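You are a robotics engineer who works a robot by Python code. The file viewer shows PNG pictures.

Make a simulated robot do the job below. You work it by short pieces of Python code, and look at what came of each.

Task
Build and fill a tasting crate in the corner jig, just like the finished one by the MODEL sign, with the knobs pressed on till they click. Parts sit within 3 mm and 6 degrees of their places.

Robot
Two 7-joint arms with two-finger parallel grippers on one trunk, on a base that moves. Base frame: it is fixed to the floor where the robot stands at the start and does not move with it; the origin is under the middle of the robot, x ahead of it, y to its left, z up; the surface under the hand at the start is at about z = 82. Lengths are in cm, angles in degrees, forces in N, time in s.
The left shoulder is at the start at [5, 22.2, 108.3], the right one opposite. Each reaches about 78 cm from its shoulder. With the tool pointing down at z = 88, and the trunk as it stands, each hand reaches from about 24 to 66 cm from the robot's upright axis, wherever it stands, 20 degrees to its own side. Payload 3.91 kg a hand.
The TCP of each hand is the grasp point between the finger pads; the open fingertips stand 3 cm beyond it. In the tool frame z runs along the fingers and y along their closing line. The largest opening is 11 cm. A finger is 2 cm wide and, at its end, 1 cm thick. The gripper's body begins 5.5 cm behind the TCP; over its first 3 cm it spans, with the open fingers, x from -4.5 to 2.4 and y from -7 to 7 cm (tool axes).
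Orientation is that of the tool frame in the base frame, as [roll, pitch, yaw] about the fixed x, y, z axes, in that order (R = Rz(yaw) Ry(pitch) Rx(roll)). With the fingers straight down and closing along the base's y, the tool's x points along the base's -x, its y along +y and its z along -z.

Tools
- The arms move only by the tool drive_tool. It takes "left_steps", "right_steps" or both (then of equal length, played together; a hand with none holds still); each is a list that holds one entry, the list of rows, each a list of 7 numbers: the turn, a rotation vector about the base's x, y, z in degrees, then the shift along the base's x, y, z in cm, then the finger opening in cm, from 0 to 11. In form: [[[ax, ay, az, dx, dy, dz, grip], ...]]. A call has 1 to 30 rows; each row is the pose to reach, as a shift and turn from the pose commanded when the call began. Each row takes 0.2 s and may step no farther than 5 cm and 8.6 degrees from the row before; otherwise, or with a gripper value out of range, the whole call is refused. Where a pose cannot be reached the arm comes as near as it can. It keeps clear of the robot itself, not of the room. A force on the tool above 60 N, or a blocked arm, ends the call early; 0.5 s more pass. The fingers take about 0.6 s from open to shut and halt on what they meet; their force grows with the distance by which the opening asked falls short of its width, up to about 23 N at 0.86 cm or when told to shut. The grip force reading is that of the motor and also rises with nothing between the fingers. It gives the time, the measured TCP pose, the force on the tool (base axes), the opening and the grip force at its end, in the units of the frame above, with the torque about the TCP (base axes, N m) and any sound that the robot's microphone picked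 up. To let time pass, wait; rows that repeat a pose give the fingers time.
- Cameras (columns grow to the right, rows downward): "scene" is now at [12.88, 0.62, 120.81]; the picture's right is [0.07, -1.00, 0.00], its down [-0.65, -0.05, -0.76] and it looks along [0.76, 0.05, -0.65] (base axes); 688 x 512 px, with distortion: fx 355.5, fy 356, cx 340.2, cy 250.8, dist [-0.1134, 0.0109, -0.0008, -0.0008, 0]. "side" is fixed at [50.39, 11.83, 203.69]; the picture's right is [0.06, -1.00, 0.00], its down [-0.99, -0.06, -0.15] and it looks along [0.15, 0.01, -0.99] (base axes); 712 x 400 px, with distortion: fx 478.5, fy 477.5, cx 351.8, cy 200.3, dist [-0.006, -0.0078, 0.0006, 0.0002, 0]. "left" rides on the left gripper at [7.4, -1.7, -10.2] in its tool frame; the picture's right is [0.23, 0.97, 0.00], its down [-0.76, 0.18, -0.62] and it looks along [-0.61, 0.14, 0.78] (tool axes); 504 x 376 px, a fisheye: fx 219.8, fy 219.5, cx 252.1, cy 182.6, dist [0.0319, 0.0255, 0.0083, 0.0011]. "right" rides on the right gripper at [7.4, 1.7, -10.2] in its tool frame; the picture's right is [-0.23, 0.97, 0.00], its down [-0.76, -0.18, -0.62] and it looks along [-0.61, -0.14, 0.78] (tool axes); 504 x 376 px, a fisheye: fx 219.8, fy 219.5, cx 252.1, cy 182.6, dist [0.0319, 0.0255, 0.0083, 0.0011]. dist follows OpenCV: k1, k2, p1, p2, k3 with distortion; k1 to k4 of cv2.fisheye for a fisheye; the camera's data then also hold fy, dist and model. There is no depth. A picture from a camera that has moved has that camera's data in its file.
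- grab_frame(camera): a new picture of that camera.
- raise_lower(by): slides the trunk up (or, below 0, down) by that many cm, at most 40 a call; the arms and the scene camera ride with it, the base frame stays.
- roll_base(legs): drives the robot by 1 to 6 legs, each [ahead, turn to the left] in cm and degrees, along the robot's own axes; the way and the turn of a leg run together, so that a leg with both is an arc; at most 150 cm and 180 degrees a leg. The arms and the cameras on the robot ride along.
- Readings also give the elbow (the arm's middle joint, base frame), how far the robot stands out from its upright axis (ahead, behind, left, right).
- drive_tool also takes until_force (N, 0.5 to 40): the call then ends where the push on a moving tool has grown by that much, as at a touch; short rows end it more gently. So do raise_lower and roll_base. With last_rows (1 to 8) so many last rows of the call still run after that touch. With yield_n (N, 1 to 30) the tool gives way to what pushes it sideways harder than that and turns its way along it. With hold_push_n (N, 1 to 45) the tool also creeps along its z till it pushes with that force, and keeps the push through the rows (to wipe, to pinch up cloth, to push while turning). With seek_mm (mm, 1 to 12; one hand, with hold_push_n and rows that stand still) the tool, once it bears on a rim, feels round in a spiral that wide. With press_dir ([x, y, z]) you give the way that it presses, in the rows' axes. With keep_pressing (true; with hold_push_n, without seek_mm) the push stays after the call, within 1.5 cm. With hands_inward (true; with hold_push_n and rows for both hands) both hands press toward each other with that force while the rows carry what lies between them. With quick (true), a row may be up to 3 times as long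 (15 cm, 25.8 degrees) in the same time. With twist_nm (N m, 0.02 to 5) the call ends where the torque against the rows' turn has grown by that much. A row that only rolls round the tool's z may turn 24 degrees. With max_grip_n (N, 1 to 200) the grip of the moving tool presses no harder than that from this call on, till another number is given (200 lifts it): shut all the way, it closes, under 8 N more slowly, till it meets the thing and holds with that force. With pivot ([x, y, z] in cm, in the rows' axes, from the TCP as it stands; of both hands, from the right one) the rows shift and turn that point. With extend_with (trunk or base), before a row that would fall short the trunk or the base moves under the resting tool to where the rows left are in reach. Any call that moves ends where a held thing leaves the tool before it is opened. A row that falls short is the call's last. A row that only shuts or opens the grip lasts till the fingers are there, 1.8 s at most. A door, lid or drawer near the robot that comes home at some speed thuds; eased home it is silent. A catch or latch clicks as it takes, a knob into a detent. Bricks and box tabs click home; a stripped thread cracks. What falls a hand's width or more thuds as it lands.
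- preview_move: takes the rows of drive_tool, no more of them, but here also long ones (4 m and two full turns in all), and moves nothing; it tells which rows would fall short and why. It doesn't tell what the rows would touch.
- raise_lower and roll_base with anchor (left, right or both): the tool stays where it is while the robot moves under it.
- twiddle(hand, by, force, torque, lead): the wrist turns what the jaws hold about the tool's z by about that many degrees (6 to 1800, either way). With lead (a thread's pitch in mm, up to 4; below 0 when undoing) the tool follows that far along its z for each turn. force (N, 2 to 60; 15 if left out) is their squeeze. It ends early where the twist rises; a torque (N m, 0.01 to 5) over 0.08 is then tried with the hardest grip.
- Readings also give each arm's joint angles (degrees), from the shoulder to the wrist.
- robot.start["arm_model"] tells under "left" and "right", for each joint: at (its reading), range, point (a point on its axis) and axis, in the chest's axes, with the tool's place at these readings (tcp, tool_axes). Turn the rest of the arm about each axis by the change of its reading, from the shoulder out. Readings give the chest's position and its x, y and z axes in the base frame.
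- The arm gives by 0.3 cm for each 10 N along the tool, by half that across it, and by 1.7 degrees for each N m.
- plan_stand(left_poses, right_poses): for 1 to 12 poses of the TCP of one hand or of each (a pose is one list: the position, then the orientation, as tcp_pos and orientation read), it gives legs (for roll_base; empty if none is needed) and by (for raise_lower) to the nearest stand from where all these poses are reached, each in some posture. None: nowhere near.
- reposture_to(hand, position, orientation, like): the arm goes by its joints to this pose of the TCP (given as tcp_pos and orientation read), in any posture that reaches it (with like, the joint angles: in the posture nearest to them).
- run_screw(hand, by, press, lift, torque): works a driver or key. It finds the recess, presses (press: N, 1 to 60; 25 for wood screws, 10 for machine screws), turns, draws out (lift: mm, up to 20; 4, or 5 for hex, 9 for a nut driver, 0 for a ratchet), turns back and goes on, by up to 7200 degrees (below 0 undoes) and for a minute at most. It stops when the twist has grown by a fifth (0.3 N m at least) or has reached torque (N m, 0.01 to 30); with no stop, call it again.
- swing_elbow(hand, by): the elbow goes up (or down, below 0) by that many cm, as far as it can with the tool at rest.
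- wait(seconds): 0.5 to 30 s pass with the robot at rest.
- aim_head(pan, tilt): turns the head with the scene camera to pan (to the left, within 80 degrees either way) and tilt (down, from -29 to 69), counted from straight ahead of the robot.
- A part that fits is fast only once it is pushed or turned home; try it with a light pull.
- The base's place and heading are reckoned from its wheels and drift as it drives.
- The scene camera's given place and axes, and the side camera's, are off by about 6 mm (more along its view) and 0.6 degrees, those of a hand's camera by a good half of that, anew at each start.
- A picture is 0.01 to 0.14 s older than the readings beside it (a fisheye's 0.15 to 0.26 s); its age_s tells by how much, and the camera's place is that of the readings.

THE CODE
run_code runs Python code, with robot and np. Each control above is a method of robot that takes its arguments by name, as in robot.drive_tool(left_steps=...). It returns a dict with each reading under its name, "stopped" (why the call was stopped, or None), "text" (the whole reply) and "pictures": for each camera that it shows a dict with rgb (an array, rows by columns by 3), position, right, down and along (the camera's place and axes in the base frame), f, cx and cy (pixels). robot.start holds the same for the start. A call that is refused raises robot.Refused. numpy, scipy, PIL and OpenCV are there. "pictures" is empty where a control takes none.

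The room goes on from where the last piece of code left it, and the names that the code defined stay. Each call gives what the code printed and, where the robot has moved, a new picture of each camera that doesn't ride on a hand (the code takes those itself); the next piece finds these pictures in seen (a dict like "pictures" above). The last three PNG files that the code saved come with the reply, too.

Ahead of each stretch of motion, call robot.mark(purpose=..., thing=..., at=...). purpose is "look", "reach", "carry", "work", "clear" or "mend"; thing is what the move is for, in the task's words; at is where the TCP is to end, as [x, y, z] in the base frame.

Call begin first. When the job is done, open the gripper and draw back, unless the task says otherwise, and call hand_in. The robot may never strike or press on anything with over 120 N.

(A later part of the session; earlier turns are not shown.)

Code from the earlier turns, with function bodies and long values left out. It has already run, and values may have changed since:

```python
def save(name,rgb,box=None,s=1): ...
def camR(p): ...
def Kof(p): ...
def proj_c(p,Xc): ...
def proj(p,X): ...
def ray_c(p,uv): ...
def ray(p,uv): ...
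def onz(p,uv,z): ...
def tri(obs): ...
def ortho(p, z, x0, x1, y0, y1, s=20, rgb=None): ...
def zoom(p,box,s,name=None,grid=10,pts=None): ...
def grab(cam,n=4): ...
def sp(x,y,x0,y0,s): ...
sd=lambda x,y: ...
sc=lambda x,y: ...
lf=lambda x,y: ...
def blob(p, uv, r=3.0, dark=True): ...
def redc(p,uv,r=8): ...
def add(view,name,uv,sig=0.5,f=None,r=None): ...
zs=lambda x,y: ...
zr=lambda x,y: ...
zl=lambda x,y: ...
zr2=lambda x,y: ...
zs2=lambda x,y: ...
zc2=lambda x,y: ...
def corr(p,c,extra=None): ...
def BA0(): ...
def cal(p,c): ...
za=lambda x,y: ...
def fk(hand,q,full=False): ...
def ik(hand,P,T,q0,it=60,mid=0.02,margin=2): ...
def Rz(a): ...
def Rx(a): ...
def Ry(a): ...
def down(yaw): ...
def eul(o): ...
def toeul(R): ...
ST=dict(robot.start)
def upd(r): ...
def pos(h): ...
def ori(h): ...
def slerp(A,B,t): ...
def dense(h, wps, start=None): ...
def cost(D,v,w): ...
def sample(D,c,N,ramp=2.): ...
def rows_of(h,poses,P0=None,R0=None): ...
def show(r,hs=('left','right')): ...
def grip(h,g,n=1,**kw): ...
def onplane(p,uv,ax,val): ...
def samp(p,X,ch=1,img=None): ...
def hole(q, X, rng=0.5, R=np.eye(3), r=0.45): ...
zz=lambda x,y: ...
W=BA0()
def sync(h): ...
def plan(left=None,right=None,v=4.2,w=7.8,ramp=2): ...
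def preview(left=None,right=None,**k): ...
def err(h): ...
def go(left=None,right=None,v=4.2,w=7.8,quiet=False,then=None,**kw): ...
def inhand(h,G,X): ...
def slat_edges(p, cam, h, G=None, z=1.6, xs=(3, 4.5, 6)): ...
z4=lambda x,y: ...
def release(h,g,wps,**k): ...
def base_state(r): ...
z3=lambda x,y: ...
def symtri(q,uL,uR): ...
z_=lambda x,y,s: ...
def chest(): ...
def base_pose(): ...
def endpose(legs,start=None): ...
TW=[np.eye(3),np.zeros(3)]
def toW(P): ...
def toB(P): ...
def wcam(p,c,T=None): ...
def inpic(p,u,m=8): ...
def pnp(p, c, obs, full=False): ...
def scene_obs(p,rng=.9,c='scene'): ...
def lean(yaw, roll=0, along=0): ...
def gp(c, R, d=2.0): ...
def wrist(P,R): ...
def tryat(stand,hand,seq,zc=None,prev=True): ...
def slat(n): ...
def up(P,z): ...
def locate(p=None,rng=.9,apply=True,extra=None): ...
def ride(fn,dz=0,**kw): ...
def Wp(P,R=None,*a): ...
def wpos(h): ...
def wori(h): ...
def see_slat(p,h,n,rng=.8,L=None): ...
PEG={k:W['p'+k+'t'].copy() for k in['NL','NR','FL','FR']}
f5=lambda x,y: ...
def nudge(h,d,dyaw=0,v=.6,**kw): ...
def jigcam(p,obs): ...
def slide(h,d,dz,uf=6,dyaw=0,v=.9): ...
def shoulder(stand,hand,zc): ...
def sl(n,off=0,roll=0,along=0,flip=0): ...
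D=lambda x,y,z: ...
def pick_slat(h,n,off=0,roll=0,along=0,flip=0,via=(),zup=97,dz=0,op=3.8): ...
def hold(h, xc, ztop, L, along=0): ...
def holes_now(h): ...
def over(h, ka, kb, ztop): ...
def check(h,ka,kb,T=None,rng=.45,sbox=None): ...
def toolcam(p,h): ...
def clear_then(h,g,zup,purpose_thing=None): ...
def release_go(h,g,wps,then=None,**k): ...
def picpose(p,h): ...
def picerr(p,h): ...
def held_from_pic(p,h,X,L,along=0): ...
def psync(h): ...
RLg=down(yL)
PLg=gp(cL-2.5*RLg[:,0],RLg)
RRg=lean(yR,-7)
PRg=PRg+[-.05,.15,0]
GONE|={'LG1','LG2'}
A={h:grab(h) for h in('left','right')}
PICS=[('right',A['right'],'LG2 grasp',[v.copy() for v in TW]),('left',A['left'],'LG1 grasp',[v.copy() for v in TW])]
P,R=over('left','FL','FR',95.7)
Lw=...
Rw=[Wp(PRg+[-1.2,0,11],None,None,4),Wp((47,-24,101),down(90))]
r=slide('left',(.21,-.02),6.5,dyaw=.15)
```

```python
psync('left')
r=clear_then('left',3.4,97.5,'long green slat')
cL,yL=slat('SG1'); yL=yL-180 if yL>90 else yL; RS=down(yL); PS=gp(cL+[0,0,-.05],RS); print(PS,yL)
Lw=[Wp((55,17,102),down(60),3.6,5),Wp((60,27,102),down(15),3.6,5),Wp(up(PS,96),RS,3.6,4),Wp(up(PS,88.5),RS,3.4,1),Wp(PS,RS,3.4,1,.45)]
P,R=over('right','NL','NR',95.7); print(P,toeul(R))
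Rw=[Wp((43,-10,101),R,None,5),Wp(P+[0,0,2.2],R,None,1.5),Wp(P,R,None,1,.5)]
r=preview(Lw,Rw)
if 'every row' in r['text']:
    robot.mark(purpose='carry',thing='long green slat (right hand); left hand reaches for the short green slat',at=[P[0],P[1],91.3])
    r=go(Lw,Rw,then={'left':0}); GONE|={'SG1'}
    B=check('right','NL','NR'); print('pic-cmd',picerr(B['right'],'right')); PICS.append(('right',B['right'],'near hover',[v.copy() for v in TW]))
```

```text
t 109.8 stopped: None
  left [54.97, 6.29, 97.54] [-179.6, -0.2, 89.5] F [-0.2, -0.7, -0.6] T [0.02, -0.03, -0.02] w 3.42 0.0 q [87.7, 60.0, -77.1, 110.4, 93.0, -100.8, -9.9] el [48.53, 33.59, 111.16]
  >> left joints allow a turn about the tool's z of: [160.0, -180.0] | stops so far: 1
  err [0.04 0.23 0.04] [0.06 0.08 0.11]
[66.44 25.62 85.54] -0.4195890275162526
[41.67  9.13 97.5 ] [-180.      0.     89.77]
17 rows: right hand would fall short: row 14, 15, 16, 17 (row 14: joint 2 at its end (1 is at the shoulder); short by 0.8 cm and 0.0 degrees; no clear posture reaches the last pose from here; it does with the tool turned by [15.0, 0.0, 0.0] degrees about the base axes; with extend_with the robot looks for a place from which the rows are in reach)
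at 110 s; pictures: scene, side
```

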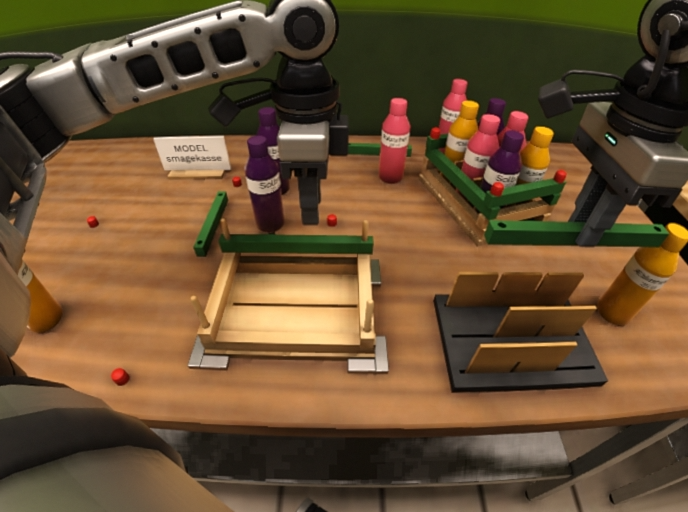

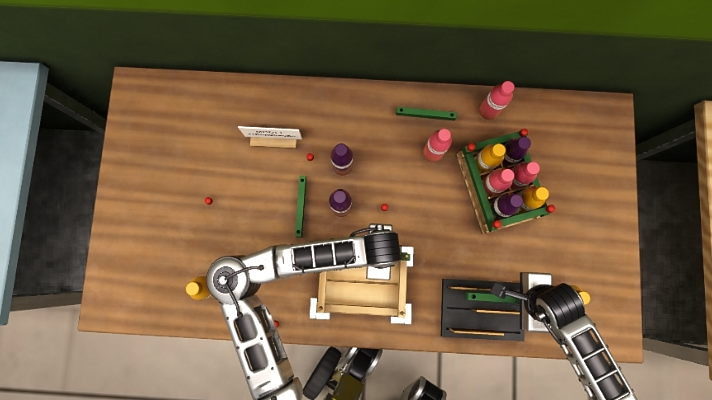

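```python
def T_(x,y,z,yaw,**k): return np.array([x,y,z],float),lean(yaw,**k)
for th in(-16,-9):
    st=(6.15,3.7,th); print('== heading',th)
    tryat(st,'right',[('near up',*T_(41.7,9.1,99.5,90)),('near',*T_(41.7,9.1,91.3,90)),('DLup',*T_(48.2,-21,99,180)),('DL',*T_(48.2,-21,91,180)),('mid up',*T_(48.3,9.1,103,180)),('mid',*T_(48.3,9.1,91,180)),('D1up',*T_(38.2,-18.5,99,180)),('D1',*T_(38.2,-18.5,90.5,180)),('l up',*T_(48.3,12,102,90)),('l',*T_(48.3,12,91,90))])
    tryat(st,'left',[('SG1',*T_(66.4,25.6,85.5,0)),('r up',*T_(48.3,-.55,99.5,0)),('r',*T_(48.3,-.55,93.4,0)),('K2',*T_(66.7,49.4,85.3,25,along=-7)),('FR',*T_(54.9,-.55,97,0)),('K1up',*T_(36.8,29.9,95,90)),('K1',*T_(36.8,29.9,85.3,90)),('NR',*T_(41.6,-.55,97,90))])
```

```text
== heading -16
  near up  d=46.9 ik 0.0 0.0 [114. -13. -99.  82. -64.  80. -15.] elbow [ 32. -18. 123.]
  near     d=46.4 ik 0.0 0.0 [ 107.  -15. -107.   83.  -71.   71.  -13.] elbow [ 34. -17. 119.]
  DLup     d=43.9 ik 0.0 0.0 [ 107.   31. -102.   91.  -75.   87. -138.] elbow [ 26. -39. 119.]
  DL       d=43.4 ik 0.0 0.0 [ 100.   30. -106.   92.  -82.   79. -136.] elbow [ 26. -39. 115.]
  mid up   d=52.9 ik 0.0 0.0 [ 110.  -18.  -93.   59.  -69.   91. -118.] elbow [ 33. -15. 121.]
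  mid      d=51.8 ik 0.0 0.0 [  98.  -19. -103.   64.  -76.   80. -116.] elbow [ 34. -16. 115.]
  D1up     d=34.0 ik 0.0 0.0 [ 112.   40. -102.  117.  -74.   85. -121.] elbow [ 22. -42. 120.]
  D1       d=33.4 ik 0.0 0.0 [ 104.   39. -109.  118.  -86.   76. -119.] elbow [ 23. -42. 116.]
  l up     d=54.3 ik 1.28 3.4 [103. -21. -85.  57. -80.  95. -25.] elbow [ 34. -14. 117.]
  l        d=53.4 ik 1.12 2.5 [  83.  -21.  -83.   60. -101.   93.  -24.] elbow [ 34. -14. 108.]
right hand would fall short: row 9, 10 (row 9: the arm would meet the other arm; short by 3.6 cm and 9.0 degrees; the last pose is in reach with the trunk moved by -5.0 cm; with extend_with the robot looks for a place from which the rows are in reach)
  SG1      d=49.8 ik 0.0 0.0 [  78.   53.  -84.   72.   84.  -84. -146.] elbow [ 42.  40. 107.]
  r up     d=40.2 ik 0.0 0.0 [  91.   27.  -78.  101.   94. -102.  -89.] elbow [ 47.  28. 112.]
  r        d=39.5 ik 0.0 0.0 [ 85.  28. -82. 103.  87. -96. -90.] elbow [ 47.  28. 109.]
  K2       d=54.1 ik 0.0 0.0 [  76.   69.  -83.   54.   87.  -75. -154.] elbow [ 36.  46. 108.]
  FR       d=45.2 ik 0.0 0.0 [  89.   26.  -80.   87.   89.  -99. -103.] elbow [ 47.  27. 111.]
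  K1up     d=20.8 ik 1.07 2.9 [ 87. 102. -80. 142.  99. -95. -34.] elbow [ 21.  53. 112.]
  K1       d=21.8 ik 0.56 1.5 [ 75. 100. -96. 142.  76. -75. -31.] elbow [ 22.  53. 112.]
  NR       d=34.8 ik 0.0 0.0 [ 92.  27. -83. 115.  95. -97.  14.] elbow [ 47.  28. 113.]
left hand would fall short: row 6, 7, 8 (row 6: joint 4 at its end (1 is at the shoulder); short by 2.9 cm and 7.0 degrees; another posture of the arm reaches the last pose; with extend_with the robot looks for a place from which the rows are in reach)
== heading -9
  near up  d=44.8 ik 0.0 0.0 [ 115.   -5. -101.   88.  -65.   79.  -10.] elbow [ 35. -19. 123.]
  near     d=44.2 ik 0.0 0.0 [ 107.   -8. -108.   90.  -72.   70.   -7.] elbow [ 36. -18. 119.]
  DLup     d=41.2 ik 0.0 0.0 [ 110.   41. -104.   99.  -75.   87. -134.] elbow [ 27. -40. 119.]
  DL       d=40.7 ik 0.0 0.0 [ 102.   41. -109.  100.  -83.   78. -132.] elbow [ 28. -41. 116.]
  mid up   d=50.6 ik 0.0 0.0 [ 110.   -9.  -95.   69.  -68.   90. -112.] elbow [ 36. -17. 121.]
  mid      d=49.5 ik 0.0 0.0 [  99.   -9. -104.   73.  -76.   78. -109.] elbow [ 37. -17. 116.]
  D1up     d=31.3 ik 0.0 0.0 [ 116.   49. -105.  123.  -74.   85. -118.] elbow [ 23. -43. 120.]
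  D1       d=30.6 ik 0.0 0.0 [ 106.   48. -112.  125.  -87.   76. -115.] elbow [ 25. -43. 116.]
  l up     d=52.1 ik 0.0 0.0 [ 114.  -15. -101.   63.  -62.   86.  -24.] elbow [ 35. -13. 122.]
  l        d=51.2 ik 0.0 0.0 [ 103.  -16. -110.   66.  -68.   74.  -22.] elbow [ 36. -13. 117.]
right hand would fall short: row 9, 10 (row 9: the arm would meet the other arm; short by 2.1 cm and 5.0 degrees; another posture of the arm reaches the last pose; with extend_with the robot looks for a place from which the rows are in reach)
  SG1      d=52.3 ik 0.0 0.0 [  80.   40.  -84.   62.   83.  -85. -149.] elbow [ 41.  39. 107.]
  r up     d=42.8 ik 0.0 0.0 [  92.   18.  -79.   94.   93. -102.  -94.] elbow [ 44.  27. 113.]
  r        d=42.3 ik 0.0 0.0 [ 86.  19. -83.  96.  87. -96. -94.] elbow [ 44.  28. 110.]
  K2       d=55.8 ik 0.0 0.0 [  78.   55.  -83.   44.   85.  -77. -157.] elbow [ 36.  45. 108.]
  FR       d=47.9 ik 0.0 0.0 [  90.   15.  -81.   78.   88.  -99. -108.] elbow [ 44.  26. 112.]
  K1up     d=23.0 ik 0.0 0.0 [ 83.  90. -76. 142.  96. -94. -29.] elbow [ 21.  54. 112.]
  K1       d=23.9 ik 0.0 0.0 [ 70.  89. -89. 140.  75. -79. -28.] elbow [ 22.  54. 110.]
  NR       d=37.4 ik 0.0 0.0 [  88.   18.  -79.  109.   91. -101.    9.] elbow [ 44.  28. 111.]
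left hand would fall short: row 2, 3, 4, 5, 6 (row 2: the arm would meet the other arm; short by 8.3 cm and 0.0 degrees; another posture of the arm reaches the last pose; with extend_with the robot looks for a place from which the rows are in reach)
at 110 s; pictures: scene, side
```

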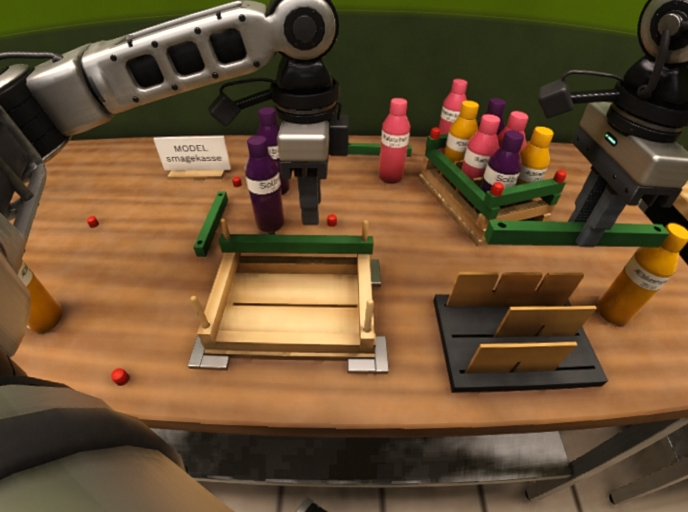

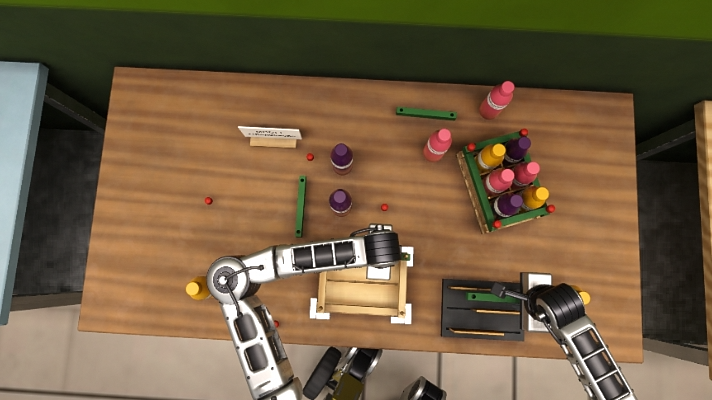

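```python
robot.mark(purpose='carry',thing='long green slat',at=[41.7,9.1,91.3])
r=ride(robot.roll_base,legs=[[0,23.5]])
r=upd(robot.aim_head(pan=10,tilt=45))
p,T=locate(); psync('left'); psync('right')
q=wcam(p,'scene'); zoom(p,(190,180,420,370),5.5,'a.png',20,proj(q,list(PEG.values())+[W['gL'],W['gR']]))
```

```text
t 111.7 stopped: None
  left [50.09, 25.68, 97.5] [-179.6, -0.1, 113.6] F [0.0, -0.6, 0.2] T [-0.01, -0.01, 0.02] w 3.42 0.0 q [87.6, 59.9, -77.1, 110.3, 92.9, -100.8, -9.6] el [32.98, 48.05, 111.22]
  right [54.64, -5.51, 101.22] [179.9, 0.1, 113.2] F [0.0, -0.1, -0.4] T [-0.01, -0.01, 0.01] w 1.5 23.2 q [109.8, 14.6, -103.1, 76.6, -69.7, 87.1, -60.2] el [35.72, -27.31, 121.02]
  >> stops so far: 1
{'robot x, y, heading': [6.22, 3.99, -6.3], 'stands out': [55.1, 29.3, 53.7, 34.6], 'chest position': [6.29, 3.9, 111.34], 'chest axes': [[0.9939, -0.1101, 0.0], [0.1101, 0.9939, -0.0001], [0.0, 0.0001, 1.0]], 'trunk travel left (down, up)': [-35.6, 12.7], 'head pan, tilt': [30.0, 45.0]}
drop K3 [ 0.8  -1.57]
corr [-0.05 -0.06  0.29  0.02  0.02  0.  ] rms 0.12 ['K1', 'K2', 'K4', 'SG1a', 'SG1b']
true base [6.17 3.93] -6.010045107668719
at 113 s; pictures: scene, side, a.png
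```

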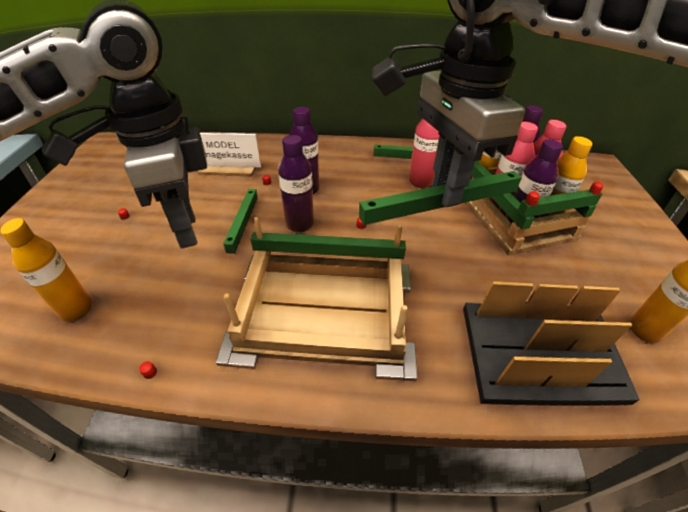

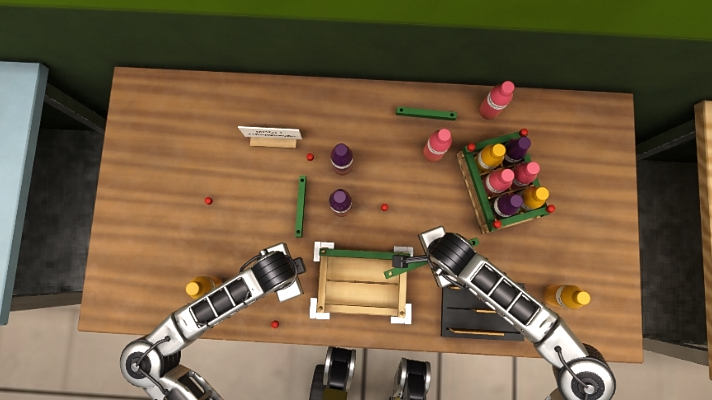

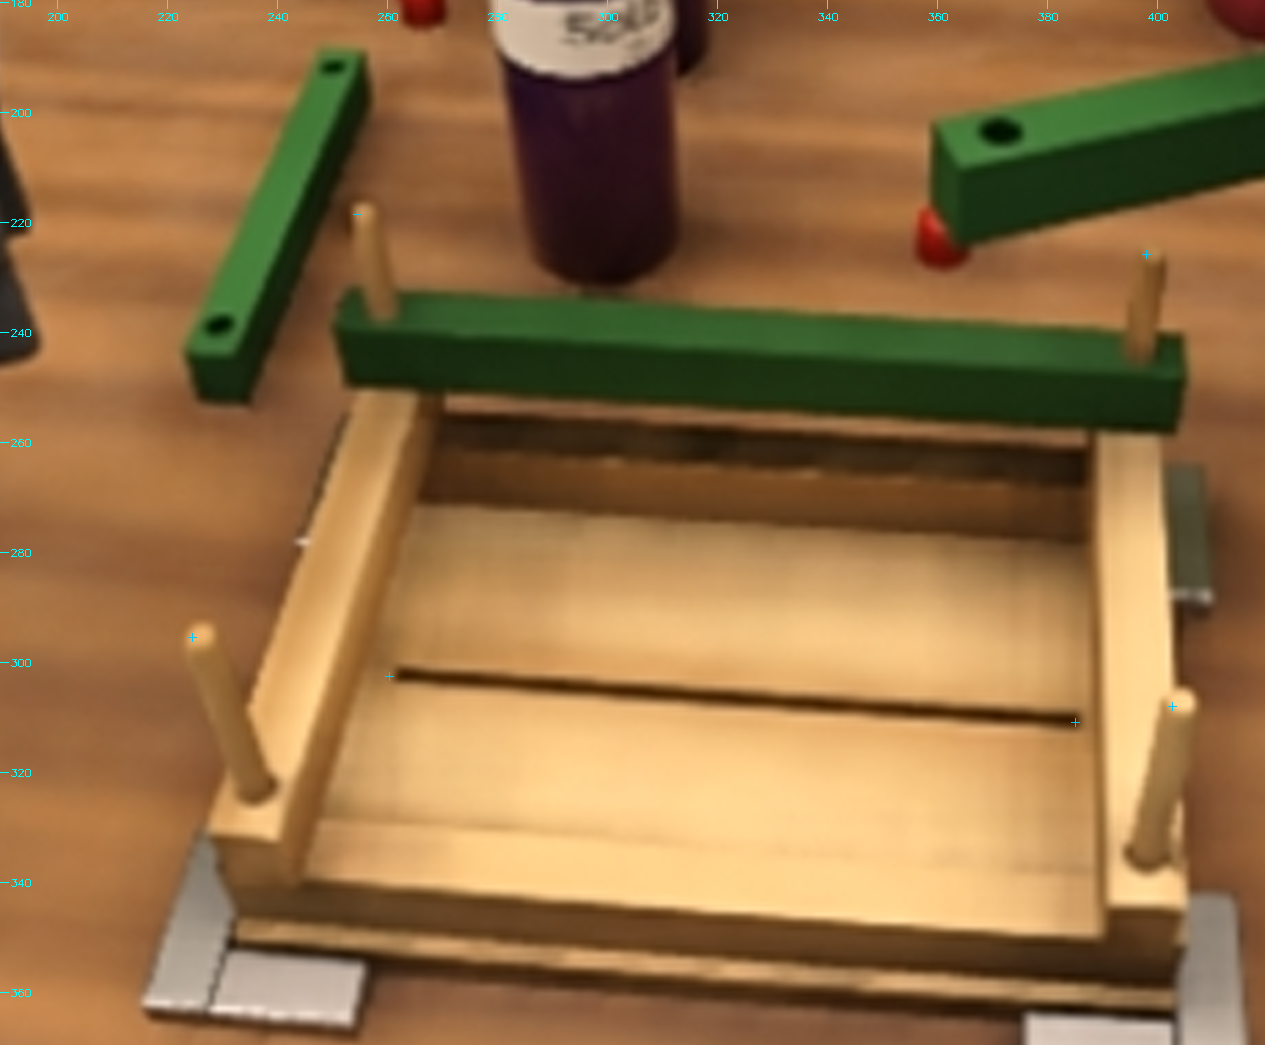

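```python
f=lambda x,y: sp(x,y,190,180,5.5)
for k,xy in dict(NL=(201,637),NR=(1180,705),FL=(364,213),FR=(1153,255)).items(): print(k,onz(q,f(*xy),92.78)[0]-PEG[k])
for k,xy in dict(gL=(396,675),gR=(1079,720)).items(): print(k,onz(q,f(*xy),83.04)[0]-W[k])
JC=np.array([48.31,8.94,0]); JYAW=-0.1
def jig(u,v,z=0): return JC+Rz(JYAW)@np.array([u,v,0])+[0,0,z]
PEG={'NL':jig(-6.61,9.61,92.78),'NR':jig(-6.61,-9.61,92.78),'FL':jig(6.61,9.61,92.78),'FR':jig(6.61,-9.61,92.78)}
W['gL']=jig(0,8.75,83.04); W['gR']=jig(0,-8.75,83.04); print(PEG)
Lw=[Wp((58,29,101),down(40),3.6,5),Wp(up(PS,96),RS,3.6,4),Wp(up(PS,88.5),RS,3.4,1),Wp(PS,RS,3.4,1,.45)]
P,R=over('right','NL','NR',95.7); print(P,toeul(R))
Rw=[Wp(P+[2,-2,3],R,None,2),Wp(P+[0,0,1.5],R,None,1),Wp(P,R,None,1,.5)]
r=preview(Lw,Rw)
if 'every row' in r['text']:
    robot.mark(purpose='carry',thing='long green slat (right hand); left hand reaches for the short green slat',at=[P[0],P[1],91.3])
    r=go(Lw,Rw,then={'left':0}); GONE|={'SG1'}
    B=check('right','NL','NR'); print('pic-cmd',picerr(B['right'],'right')); PICS.append(('right',B['right'],'near hover',[v.copy() for v in TW]))
```

```text
NL [ 0.03 -0.18 -0.  ]
NR [ 0.03 -0.15 -0.  ]
FL [ 0.04 -0.18 -0.  ]
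FR [-0.03 -0.17 -0.  ]
gL [ 0.04 -0.18  0.  ]
gR [ 0.06 -0.09  0.01]
{'NL': array([41.72, 18.56, 92.78]), 'NR': array([41.68, -0.66, 92.78]), 'FL': array([54.94, 18.54, 92.78]), 'FR': array([54.9 , -0.68, 92.78])}
[41.7  9.  97.5] [180.    0.   89.9]
20 rows: every row is in reach
t 117.8 stopped: None
  left [66.71, 25.56, 85.47] [-179.9, -0.1, -0.6] F [0.0, 0.1, 0.9] T [0.0, 0.0, -0.01] w 1.51 23.3 q [78.9, 33.8, -82.4, 56.3, 81.5, -86.0, -152.3] el [40.52, 37.31, 106.98]
  right [41.72, 8.61, 97.56] [180.0, 0.1, 89.7] F [-0.2, 0.5, -0.3] T [-0.02, -0.03, 0.01] w 1.5 23.2 q [113.3, -1.5, -103.2, 93.1, -66.9, 76.0, -7.0] el [36.32, -19.23, 122.64]
  >> left joints allow a turn about the tool's z of: [20.0, -330.0] | right joints allow a turn about the tool's z of: [210.0, -170.0] | stops so far: 1
  err left [ 0.11  0.19 -0.07] [ 0.1  -0.1   0.11]
  err right [-0.05 -0.27  0.06] [-0.1   0.    0.09]
NL reading [-0.07 -0.27] z 95.74 | scene [ 0.11 -0.25] 98 | side [-0.44 -0.27] 41 | tri [-0.35 -0.4 ] z 96.25 [-1.1  0.2]
NR reading [-0.04 -0.28] z 95.78 | scene [ 0.09 -0.41] 36 | side [ 0.42 -0.41] 28 | tri [ 0.39 -0.47] z 95.41 [-0.1 -0. ]
pic-cmd (array([ 0.1 , -0.14,  0.05]), array([ 0.02, -0.13,  0.16]))
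at 118 s; pictures: scene, side, a.png, b.png, c.png
```

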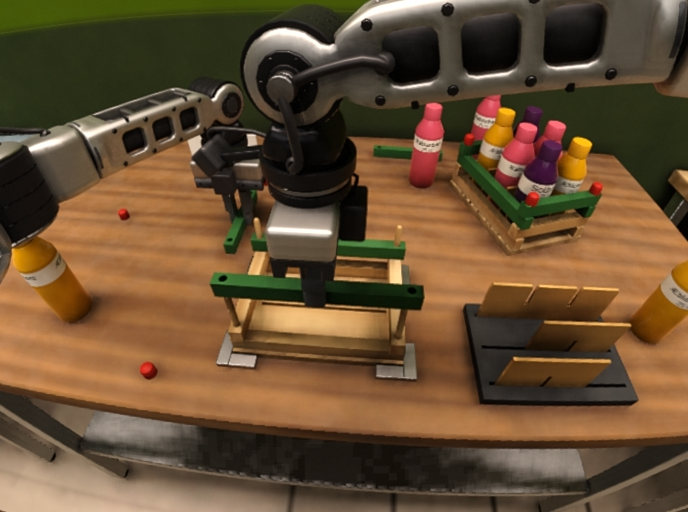

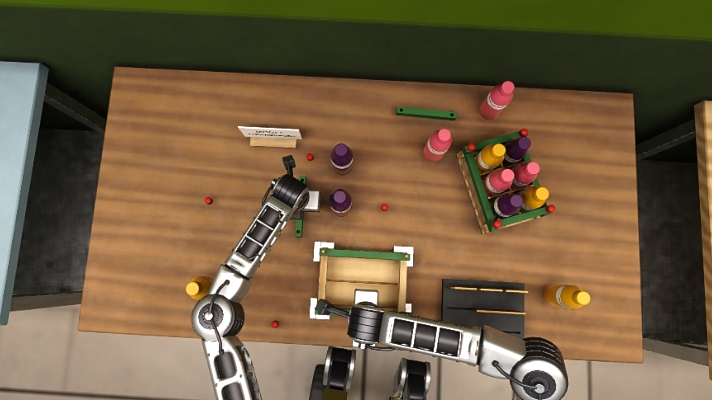

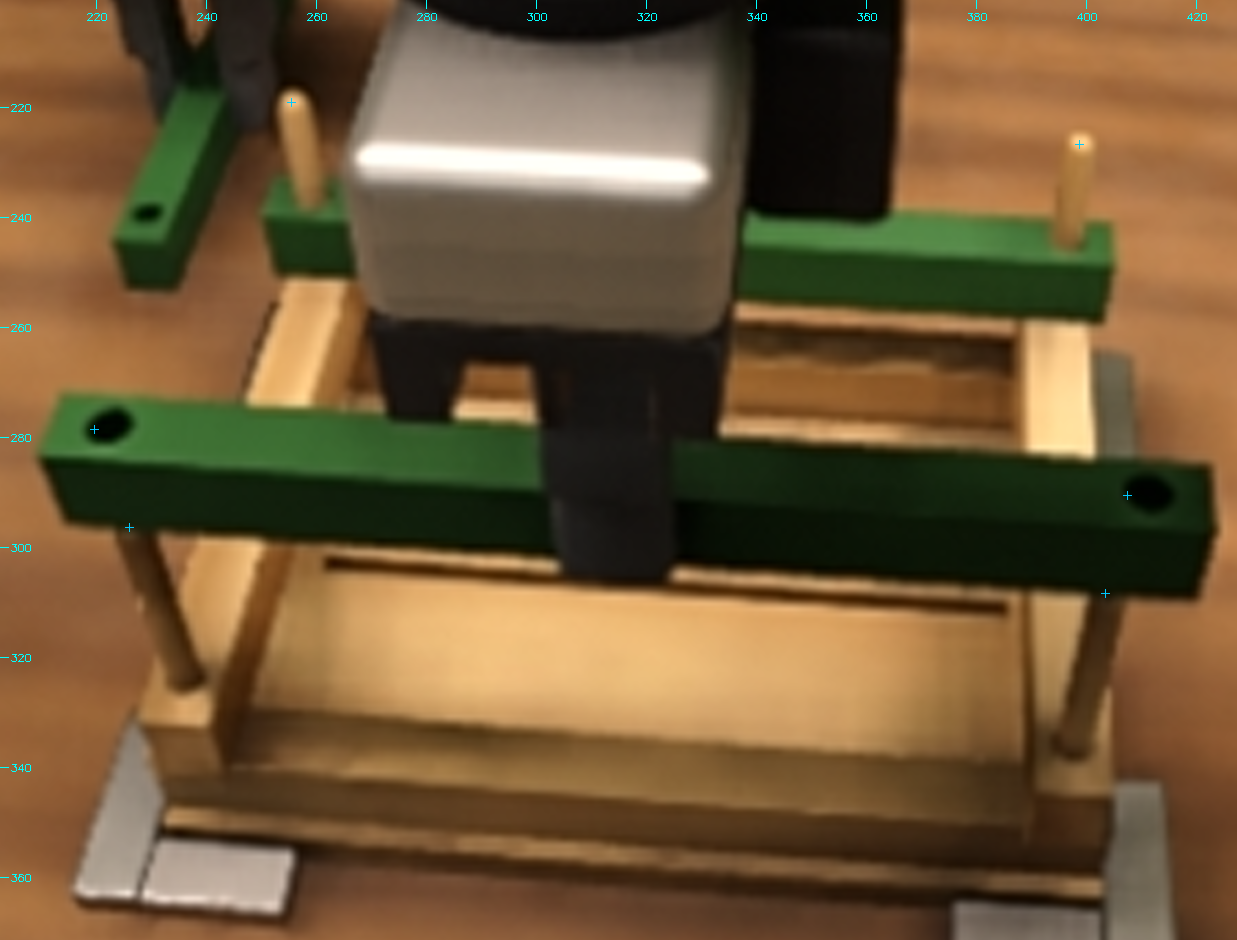

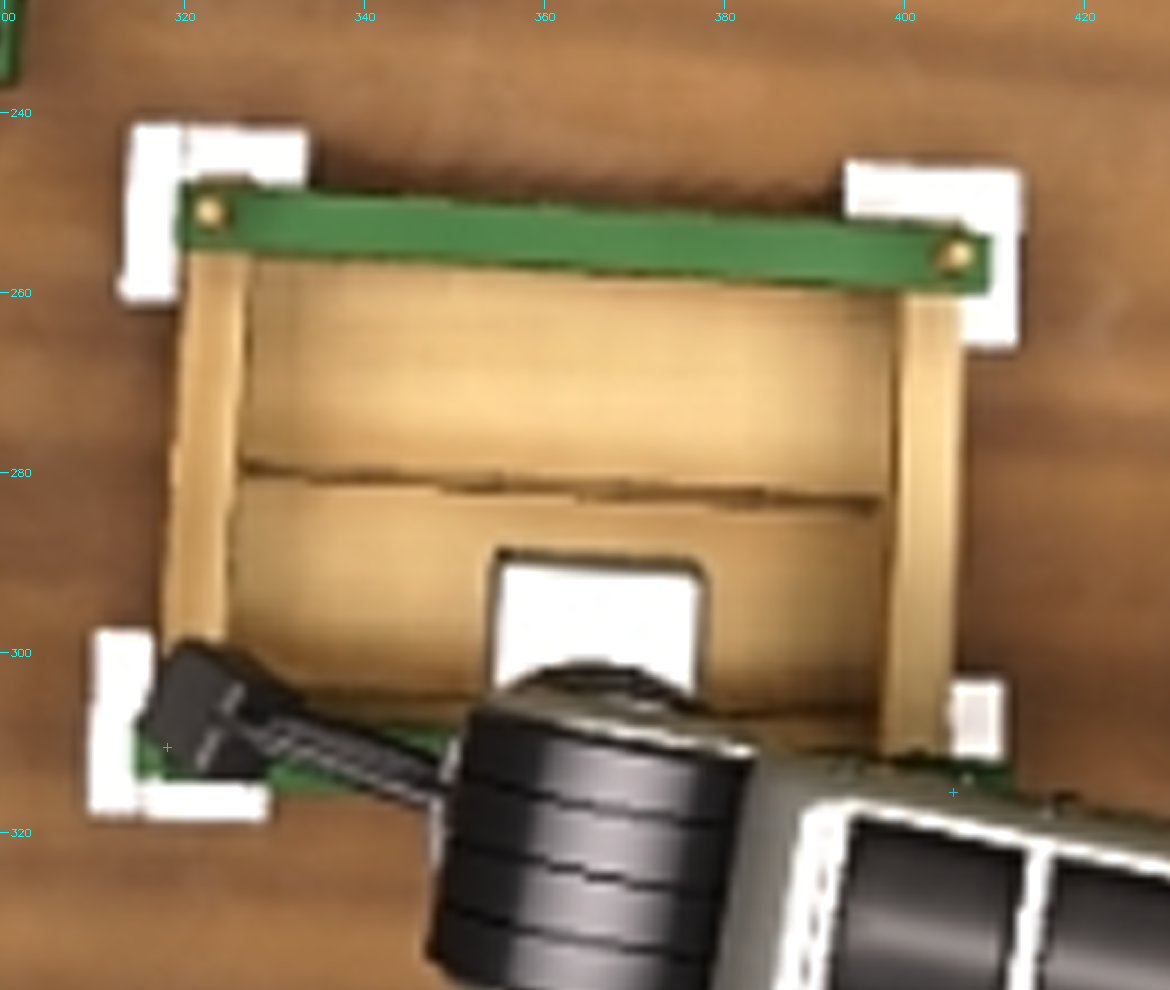

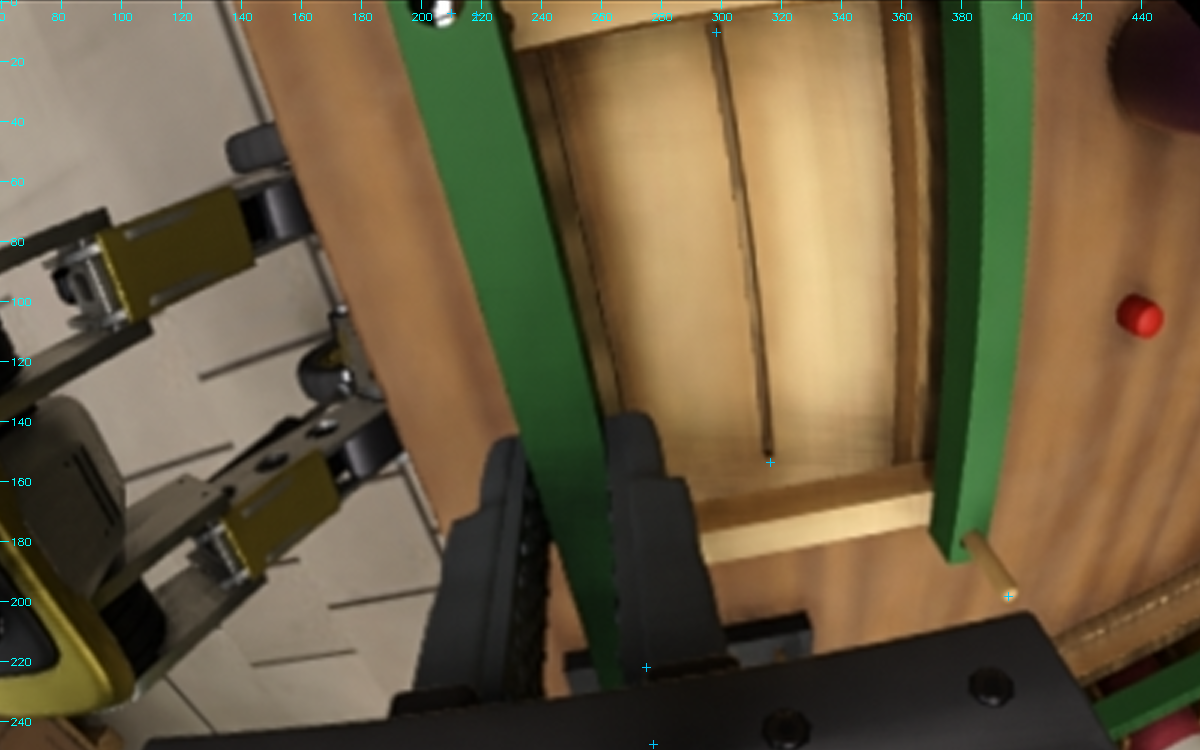

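```python
A=grab('left'); q=wcam(A,'left'); u,X,s=hole(q,W['SG1b'],.5); print(X-W['SG1b'],s); held_from_pic(A,'left',X,13.22); print(picerr(A,'left'))
robot.mark(purpose='carry',thing='long green slat',at=[41.7,9,91.3])
r=slide('right',(.07,.33),6.5,dyaw=.1)
```

```text
[0.11 0.18 0.  ] 108.02883
hole in slat axes [ 6.5  -0.09  1.46]
(array([ 0.2 ,  0.09, -0.05]), array([ 0.07, -0.16, -0.03]))
t 122.0 stopped: stopped in row 13 (right hand): the force on the tool changed by as much as was asked; the commanded pose now lies on the row's line, as far along as the tool got
  right [41.89, 8.87, 91.36] [180.0, 0.0, 89.7] F [1.0, 0.3, -0.2] T [-0.02, 0.0, -0.01] w 1.5 23.3 q [107.3, -3.8, -108.8, 93.2, -72.9, 69.9, -4.8] el [37.33, -18.32, 119.63]
  >> right joints allow a turn about the tool's z of: [190.0, -170.0] | stops so far: 1 | stopped in row 13 (right hand): the force on the tool changed by as much as was asked; the commanded pose now lies on the row's line, as far along as the tool got
  err right [0. 0. 0.] [0. 0. 0.]
at 122 s; pictures: scene, side
```

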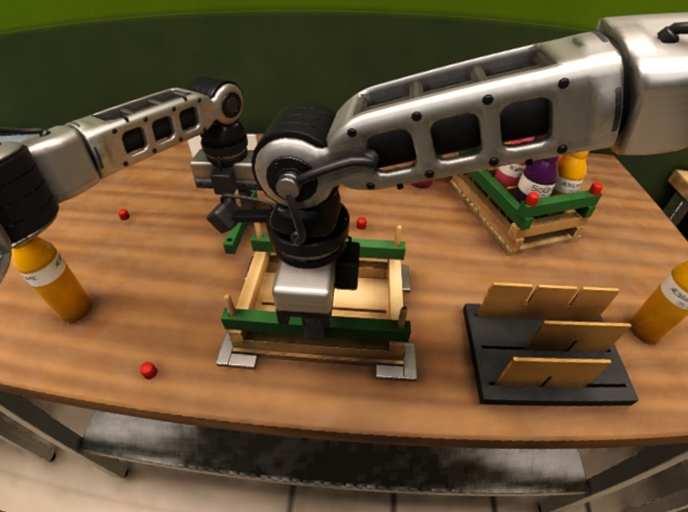

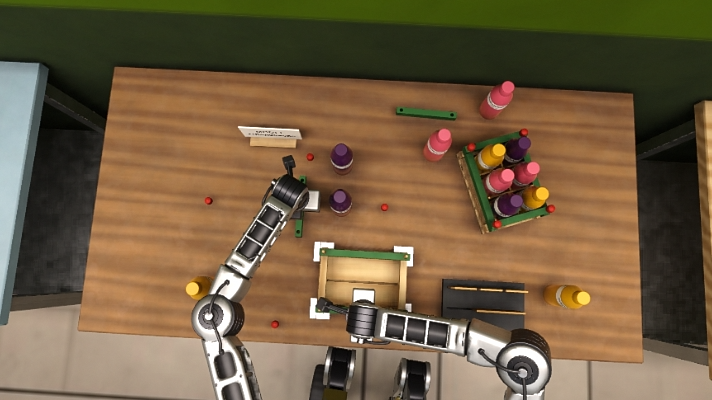

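```python
psync('right')
r=clear_then('right',3.2,97.5,'long green slat')
hold('left',-.05,1.5,13.22)
P,R=over('left','FR','NR',95.7); print(P,toeul(R))
Rw=[Wp((43,-8,103),down(90),2.4,6),Wp((46,-27,103),down(90),2.4)]
Lw=[Wp(up(PS,99),None,None,5),Wp((54,24,102),R,None,6),Wp((48.5,8,101.5),R,None,5),Wp(P+[0,0,2.2],R,None,1.5),Wp(P,R,None,1,.5)]
r=preview(Lw,Rw)
if 'every row' in r['text']:
    robot.mark(purpose='carry',thing='short green slat',at=[P[0],P[1],93.3])
    r=go(Lw,Rw); B=check('left','FR','NR'); print('pic-cmd',picerr(B['left'],'left')); PICS.append(('right',grab('right'),'over rack',[v.copy() for v in TW]))
```

```text
t 123.4 stopped: None
  right [41.98, 8.98, 97.42] [179.9, -0.1, 89.6] F [0.4, -0.7, -1.0] T [0.04, 0.01, 0.03] w 3.19 0.0 q [112.3, -2.1, -102.8, 92.3, -67.6, 76.3, -6.8] el [36.51, -18.66, 122.32]
  >> right joints allow a turn about the tool's z of: [210.0, -170.0] | stops so far: 1
  err [ 0.03 -0.09 -0.08] [ 0.02 -0.08 -0.12]
[48.34 -0.67 97.2 ] [180.    0.   -0.1]
15 rows: every row is in reach
t 126.8 stopped: None
  left [48.5, -0.64, 97.19] [-179.9, -0.1, -0.3] F [0.2, -0.2, 0.0] T [0.01, -0.06, 0.01] w 1.51 22.9 q [92.3, 14.1, -84.0, 91.3, 92.3, -96.6, -96.5] el [43.31, 27.47, 113.04]
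  right [45.83, -27.29, 102.86] [-179.7, 0.1, 89.8] F [0.1, -0.3, -0.3] T [-0.01, 0.0, 0.0] w 2.49 0.0 q [119.0, 55.9, -107.5, 103.6, -72.9, 93.2, -50.3] el [22.24, -43.88, 119.77]
  >> left joints allow a turn about the tool's z of: [70.0, -270.0] | right joints allow a turn about the tool's z of: [230.0, -120.0] | stops so far: 1
  err left [ 0.13  0.19 -0.01] [ 0.1  -0.1   0.09]
  err right [-0.06 -0.14 -0.14] [-0.1   0.3   0.09]
FR reading [0.13 0.2 ] z 95.70 | scene [0.21 0.54] 8 | side [-0.17  0.05] 19 | tri [-0.18  0.34] z 96.01 [ 2. -0.]
NR reading [0.13 0.18] z 95.68 | scene [ 0.12 -0.12] 108 | side [ 0.02 -0.06] 72 | tri [ 0.03 -0.07] z 95.79 [-0.2 -0. ]
pic-cmd (array([ 0.11,  0.13, -0.1 ]), array([ 0.1 , -0.08,  0.12]))
at 127 s; pictures: scene, side, a.png, b.png, c.png
```

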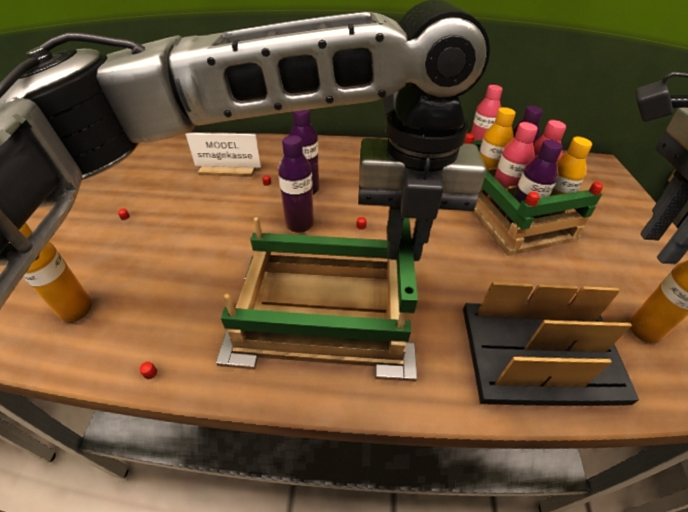

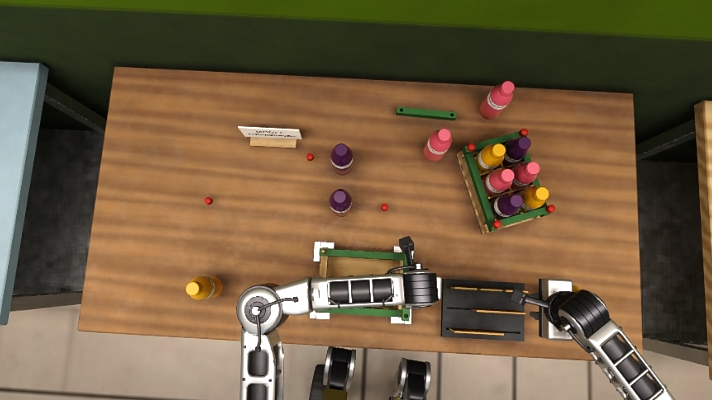

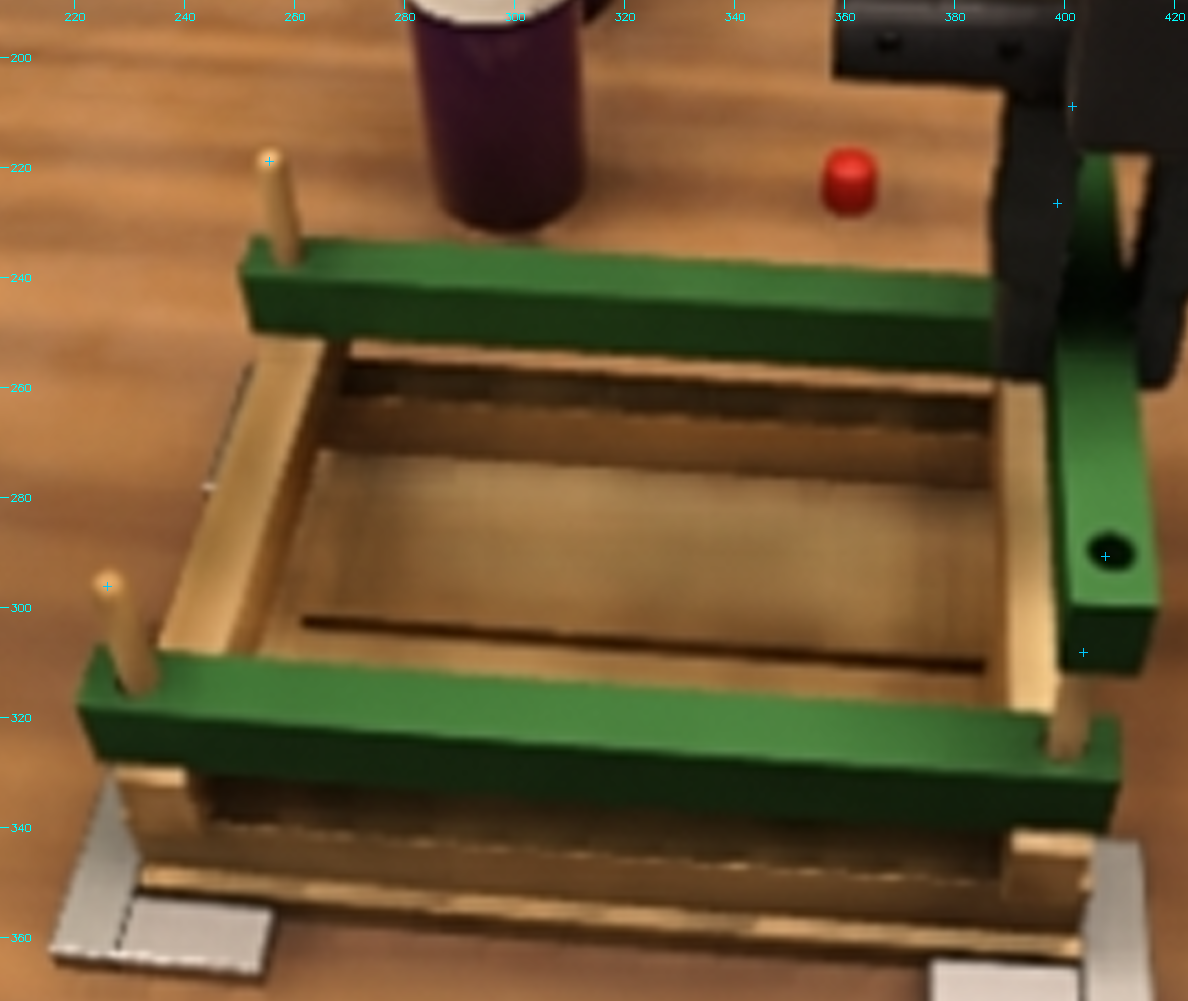

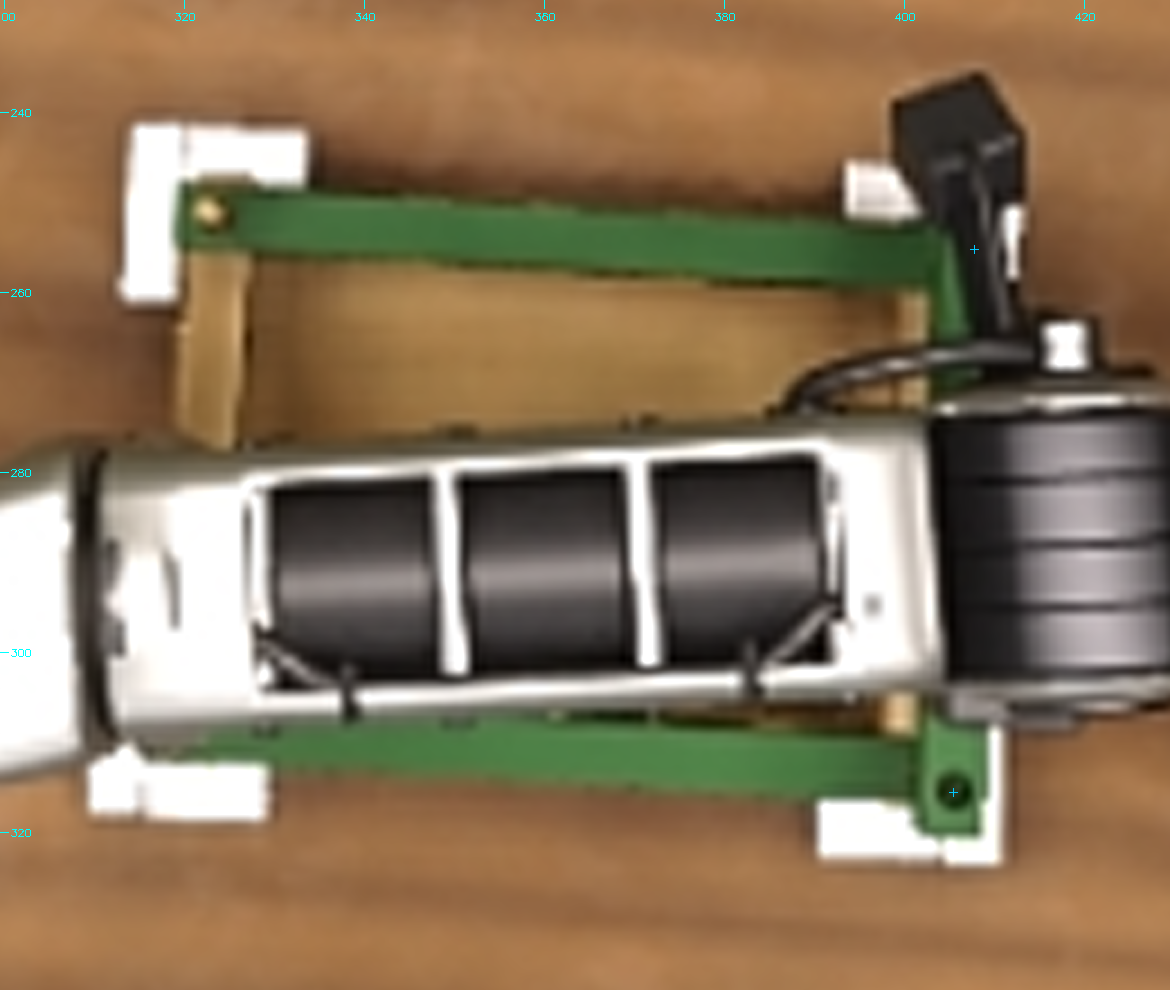

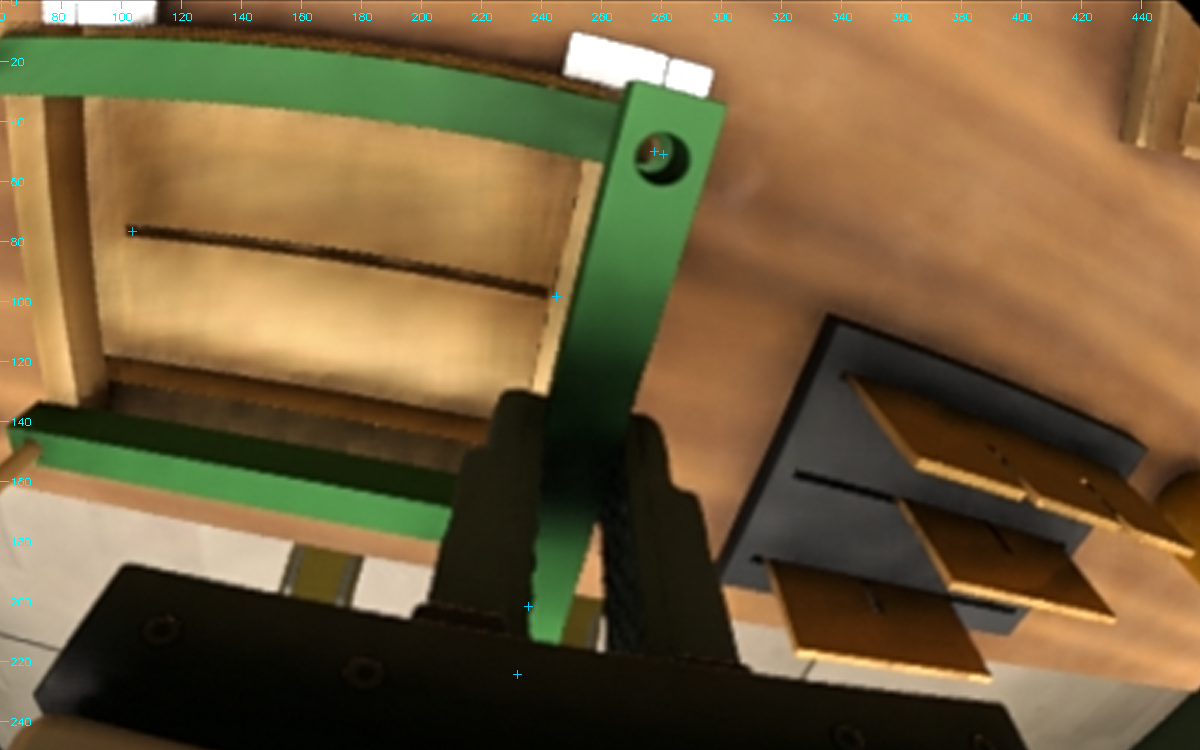

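```python
r=slide('left',(-.02,.1),4.25)
```

```text
t 129.9 stopped: stopped in row 10 (left hand): the force on the tool changed by as much as was asked; the commanded pose now lies on the row's line, as far along as the tool got
  left [48.53, -0.57, 93.33] [-179.9, 0.1, -0.3] F [0.1, -0.4, 0.4] T [-0.02, -0.02, 0.0] w 1.51 23.3 q [88.4, 14.6, -86.3, 92.1, 88.5, -93.4, -96.5] el [43.64, 27.7, 110.67]
  >> left joints allow a turn about the tool's z of: [70.0, -270.0] | stops so far: 1 | stopped in row 10 (left hand): the force on the tool changed by as much as was asked; the commanded pose now lies on the row's line, as far along as the tool got
  err left [0. 0. 0.] [0. 0. 0.]
at 130 s; pictures: scene, side
```

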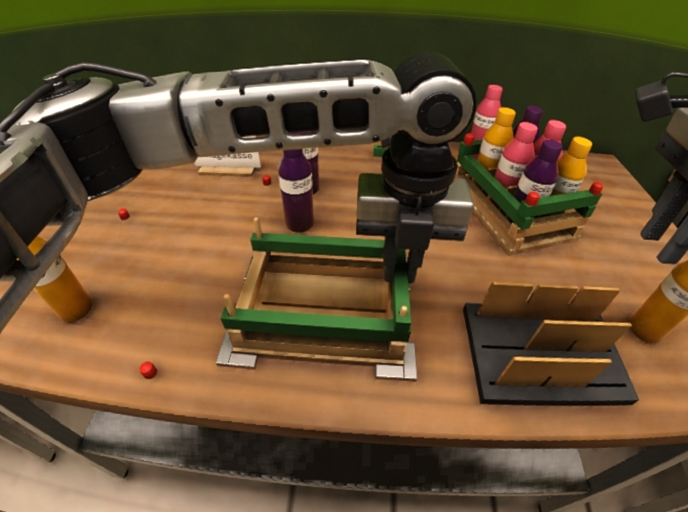

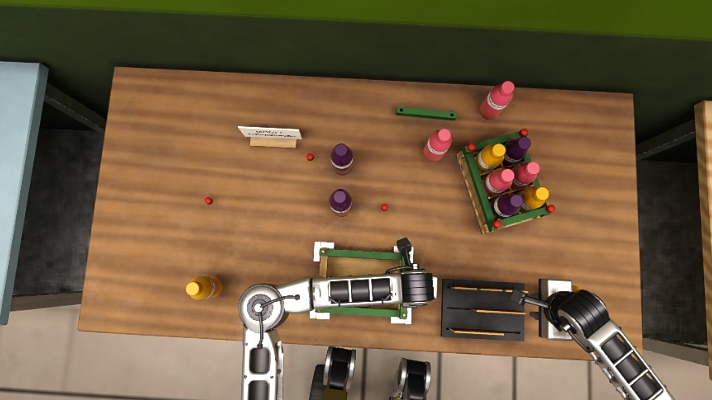

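```python
def pw(i):
    h,p,n,T=PICS[i]; return p,T
for i in range(len(PICS)): print(i,PICS[i][2])
p,T=pw(4); q=wcam(p,'right',T)
names=['DLa','DLb','D2a','D2b','D1a','D1b','r1L','r1R','r2L','K3']
zoom(p,(140,0,400,240),4.6,'a.png',20,proj(q,[W[n] for n in names]))
p,T=pw(2); q=wcam(p,'right',T)
zoom(p,(100,0,460,240),3.4,'b.png',20,proj(q,[W[n] for n in names]))
zoom(PICS[1][1],(190,110,330,230),8,'c.png',20)
```

```text
0 LG2 grasp
1 LG1 grasp
2 wait
3 near hover
4 over rack
at 130 s; pictures: a.png, b.png, c.png
```

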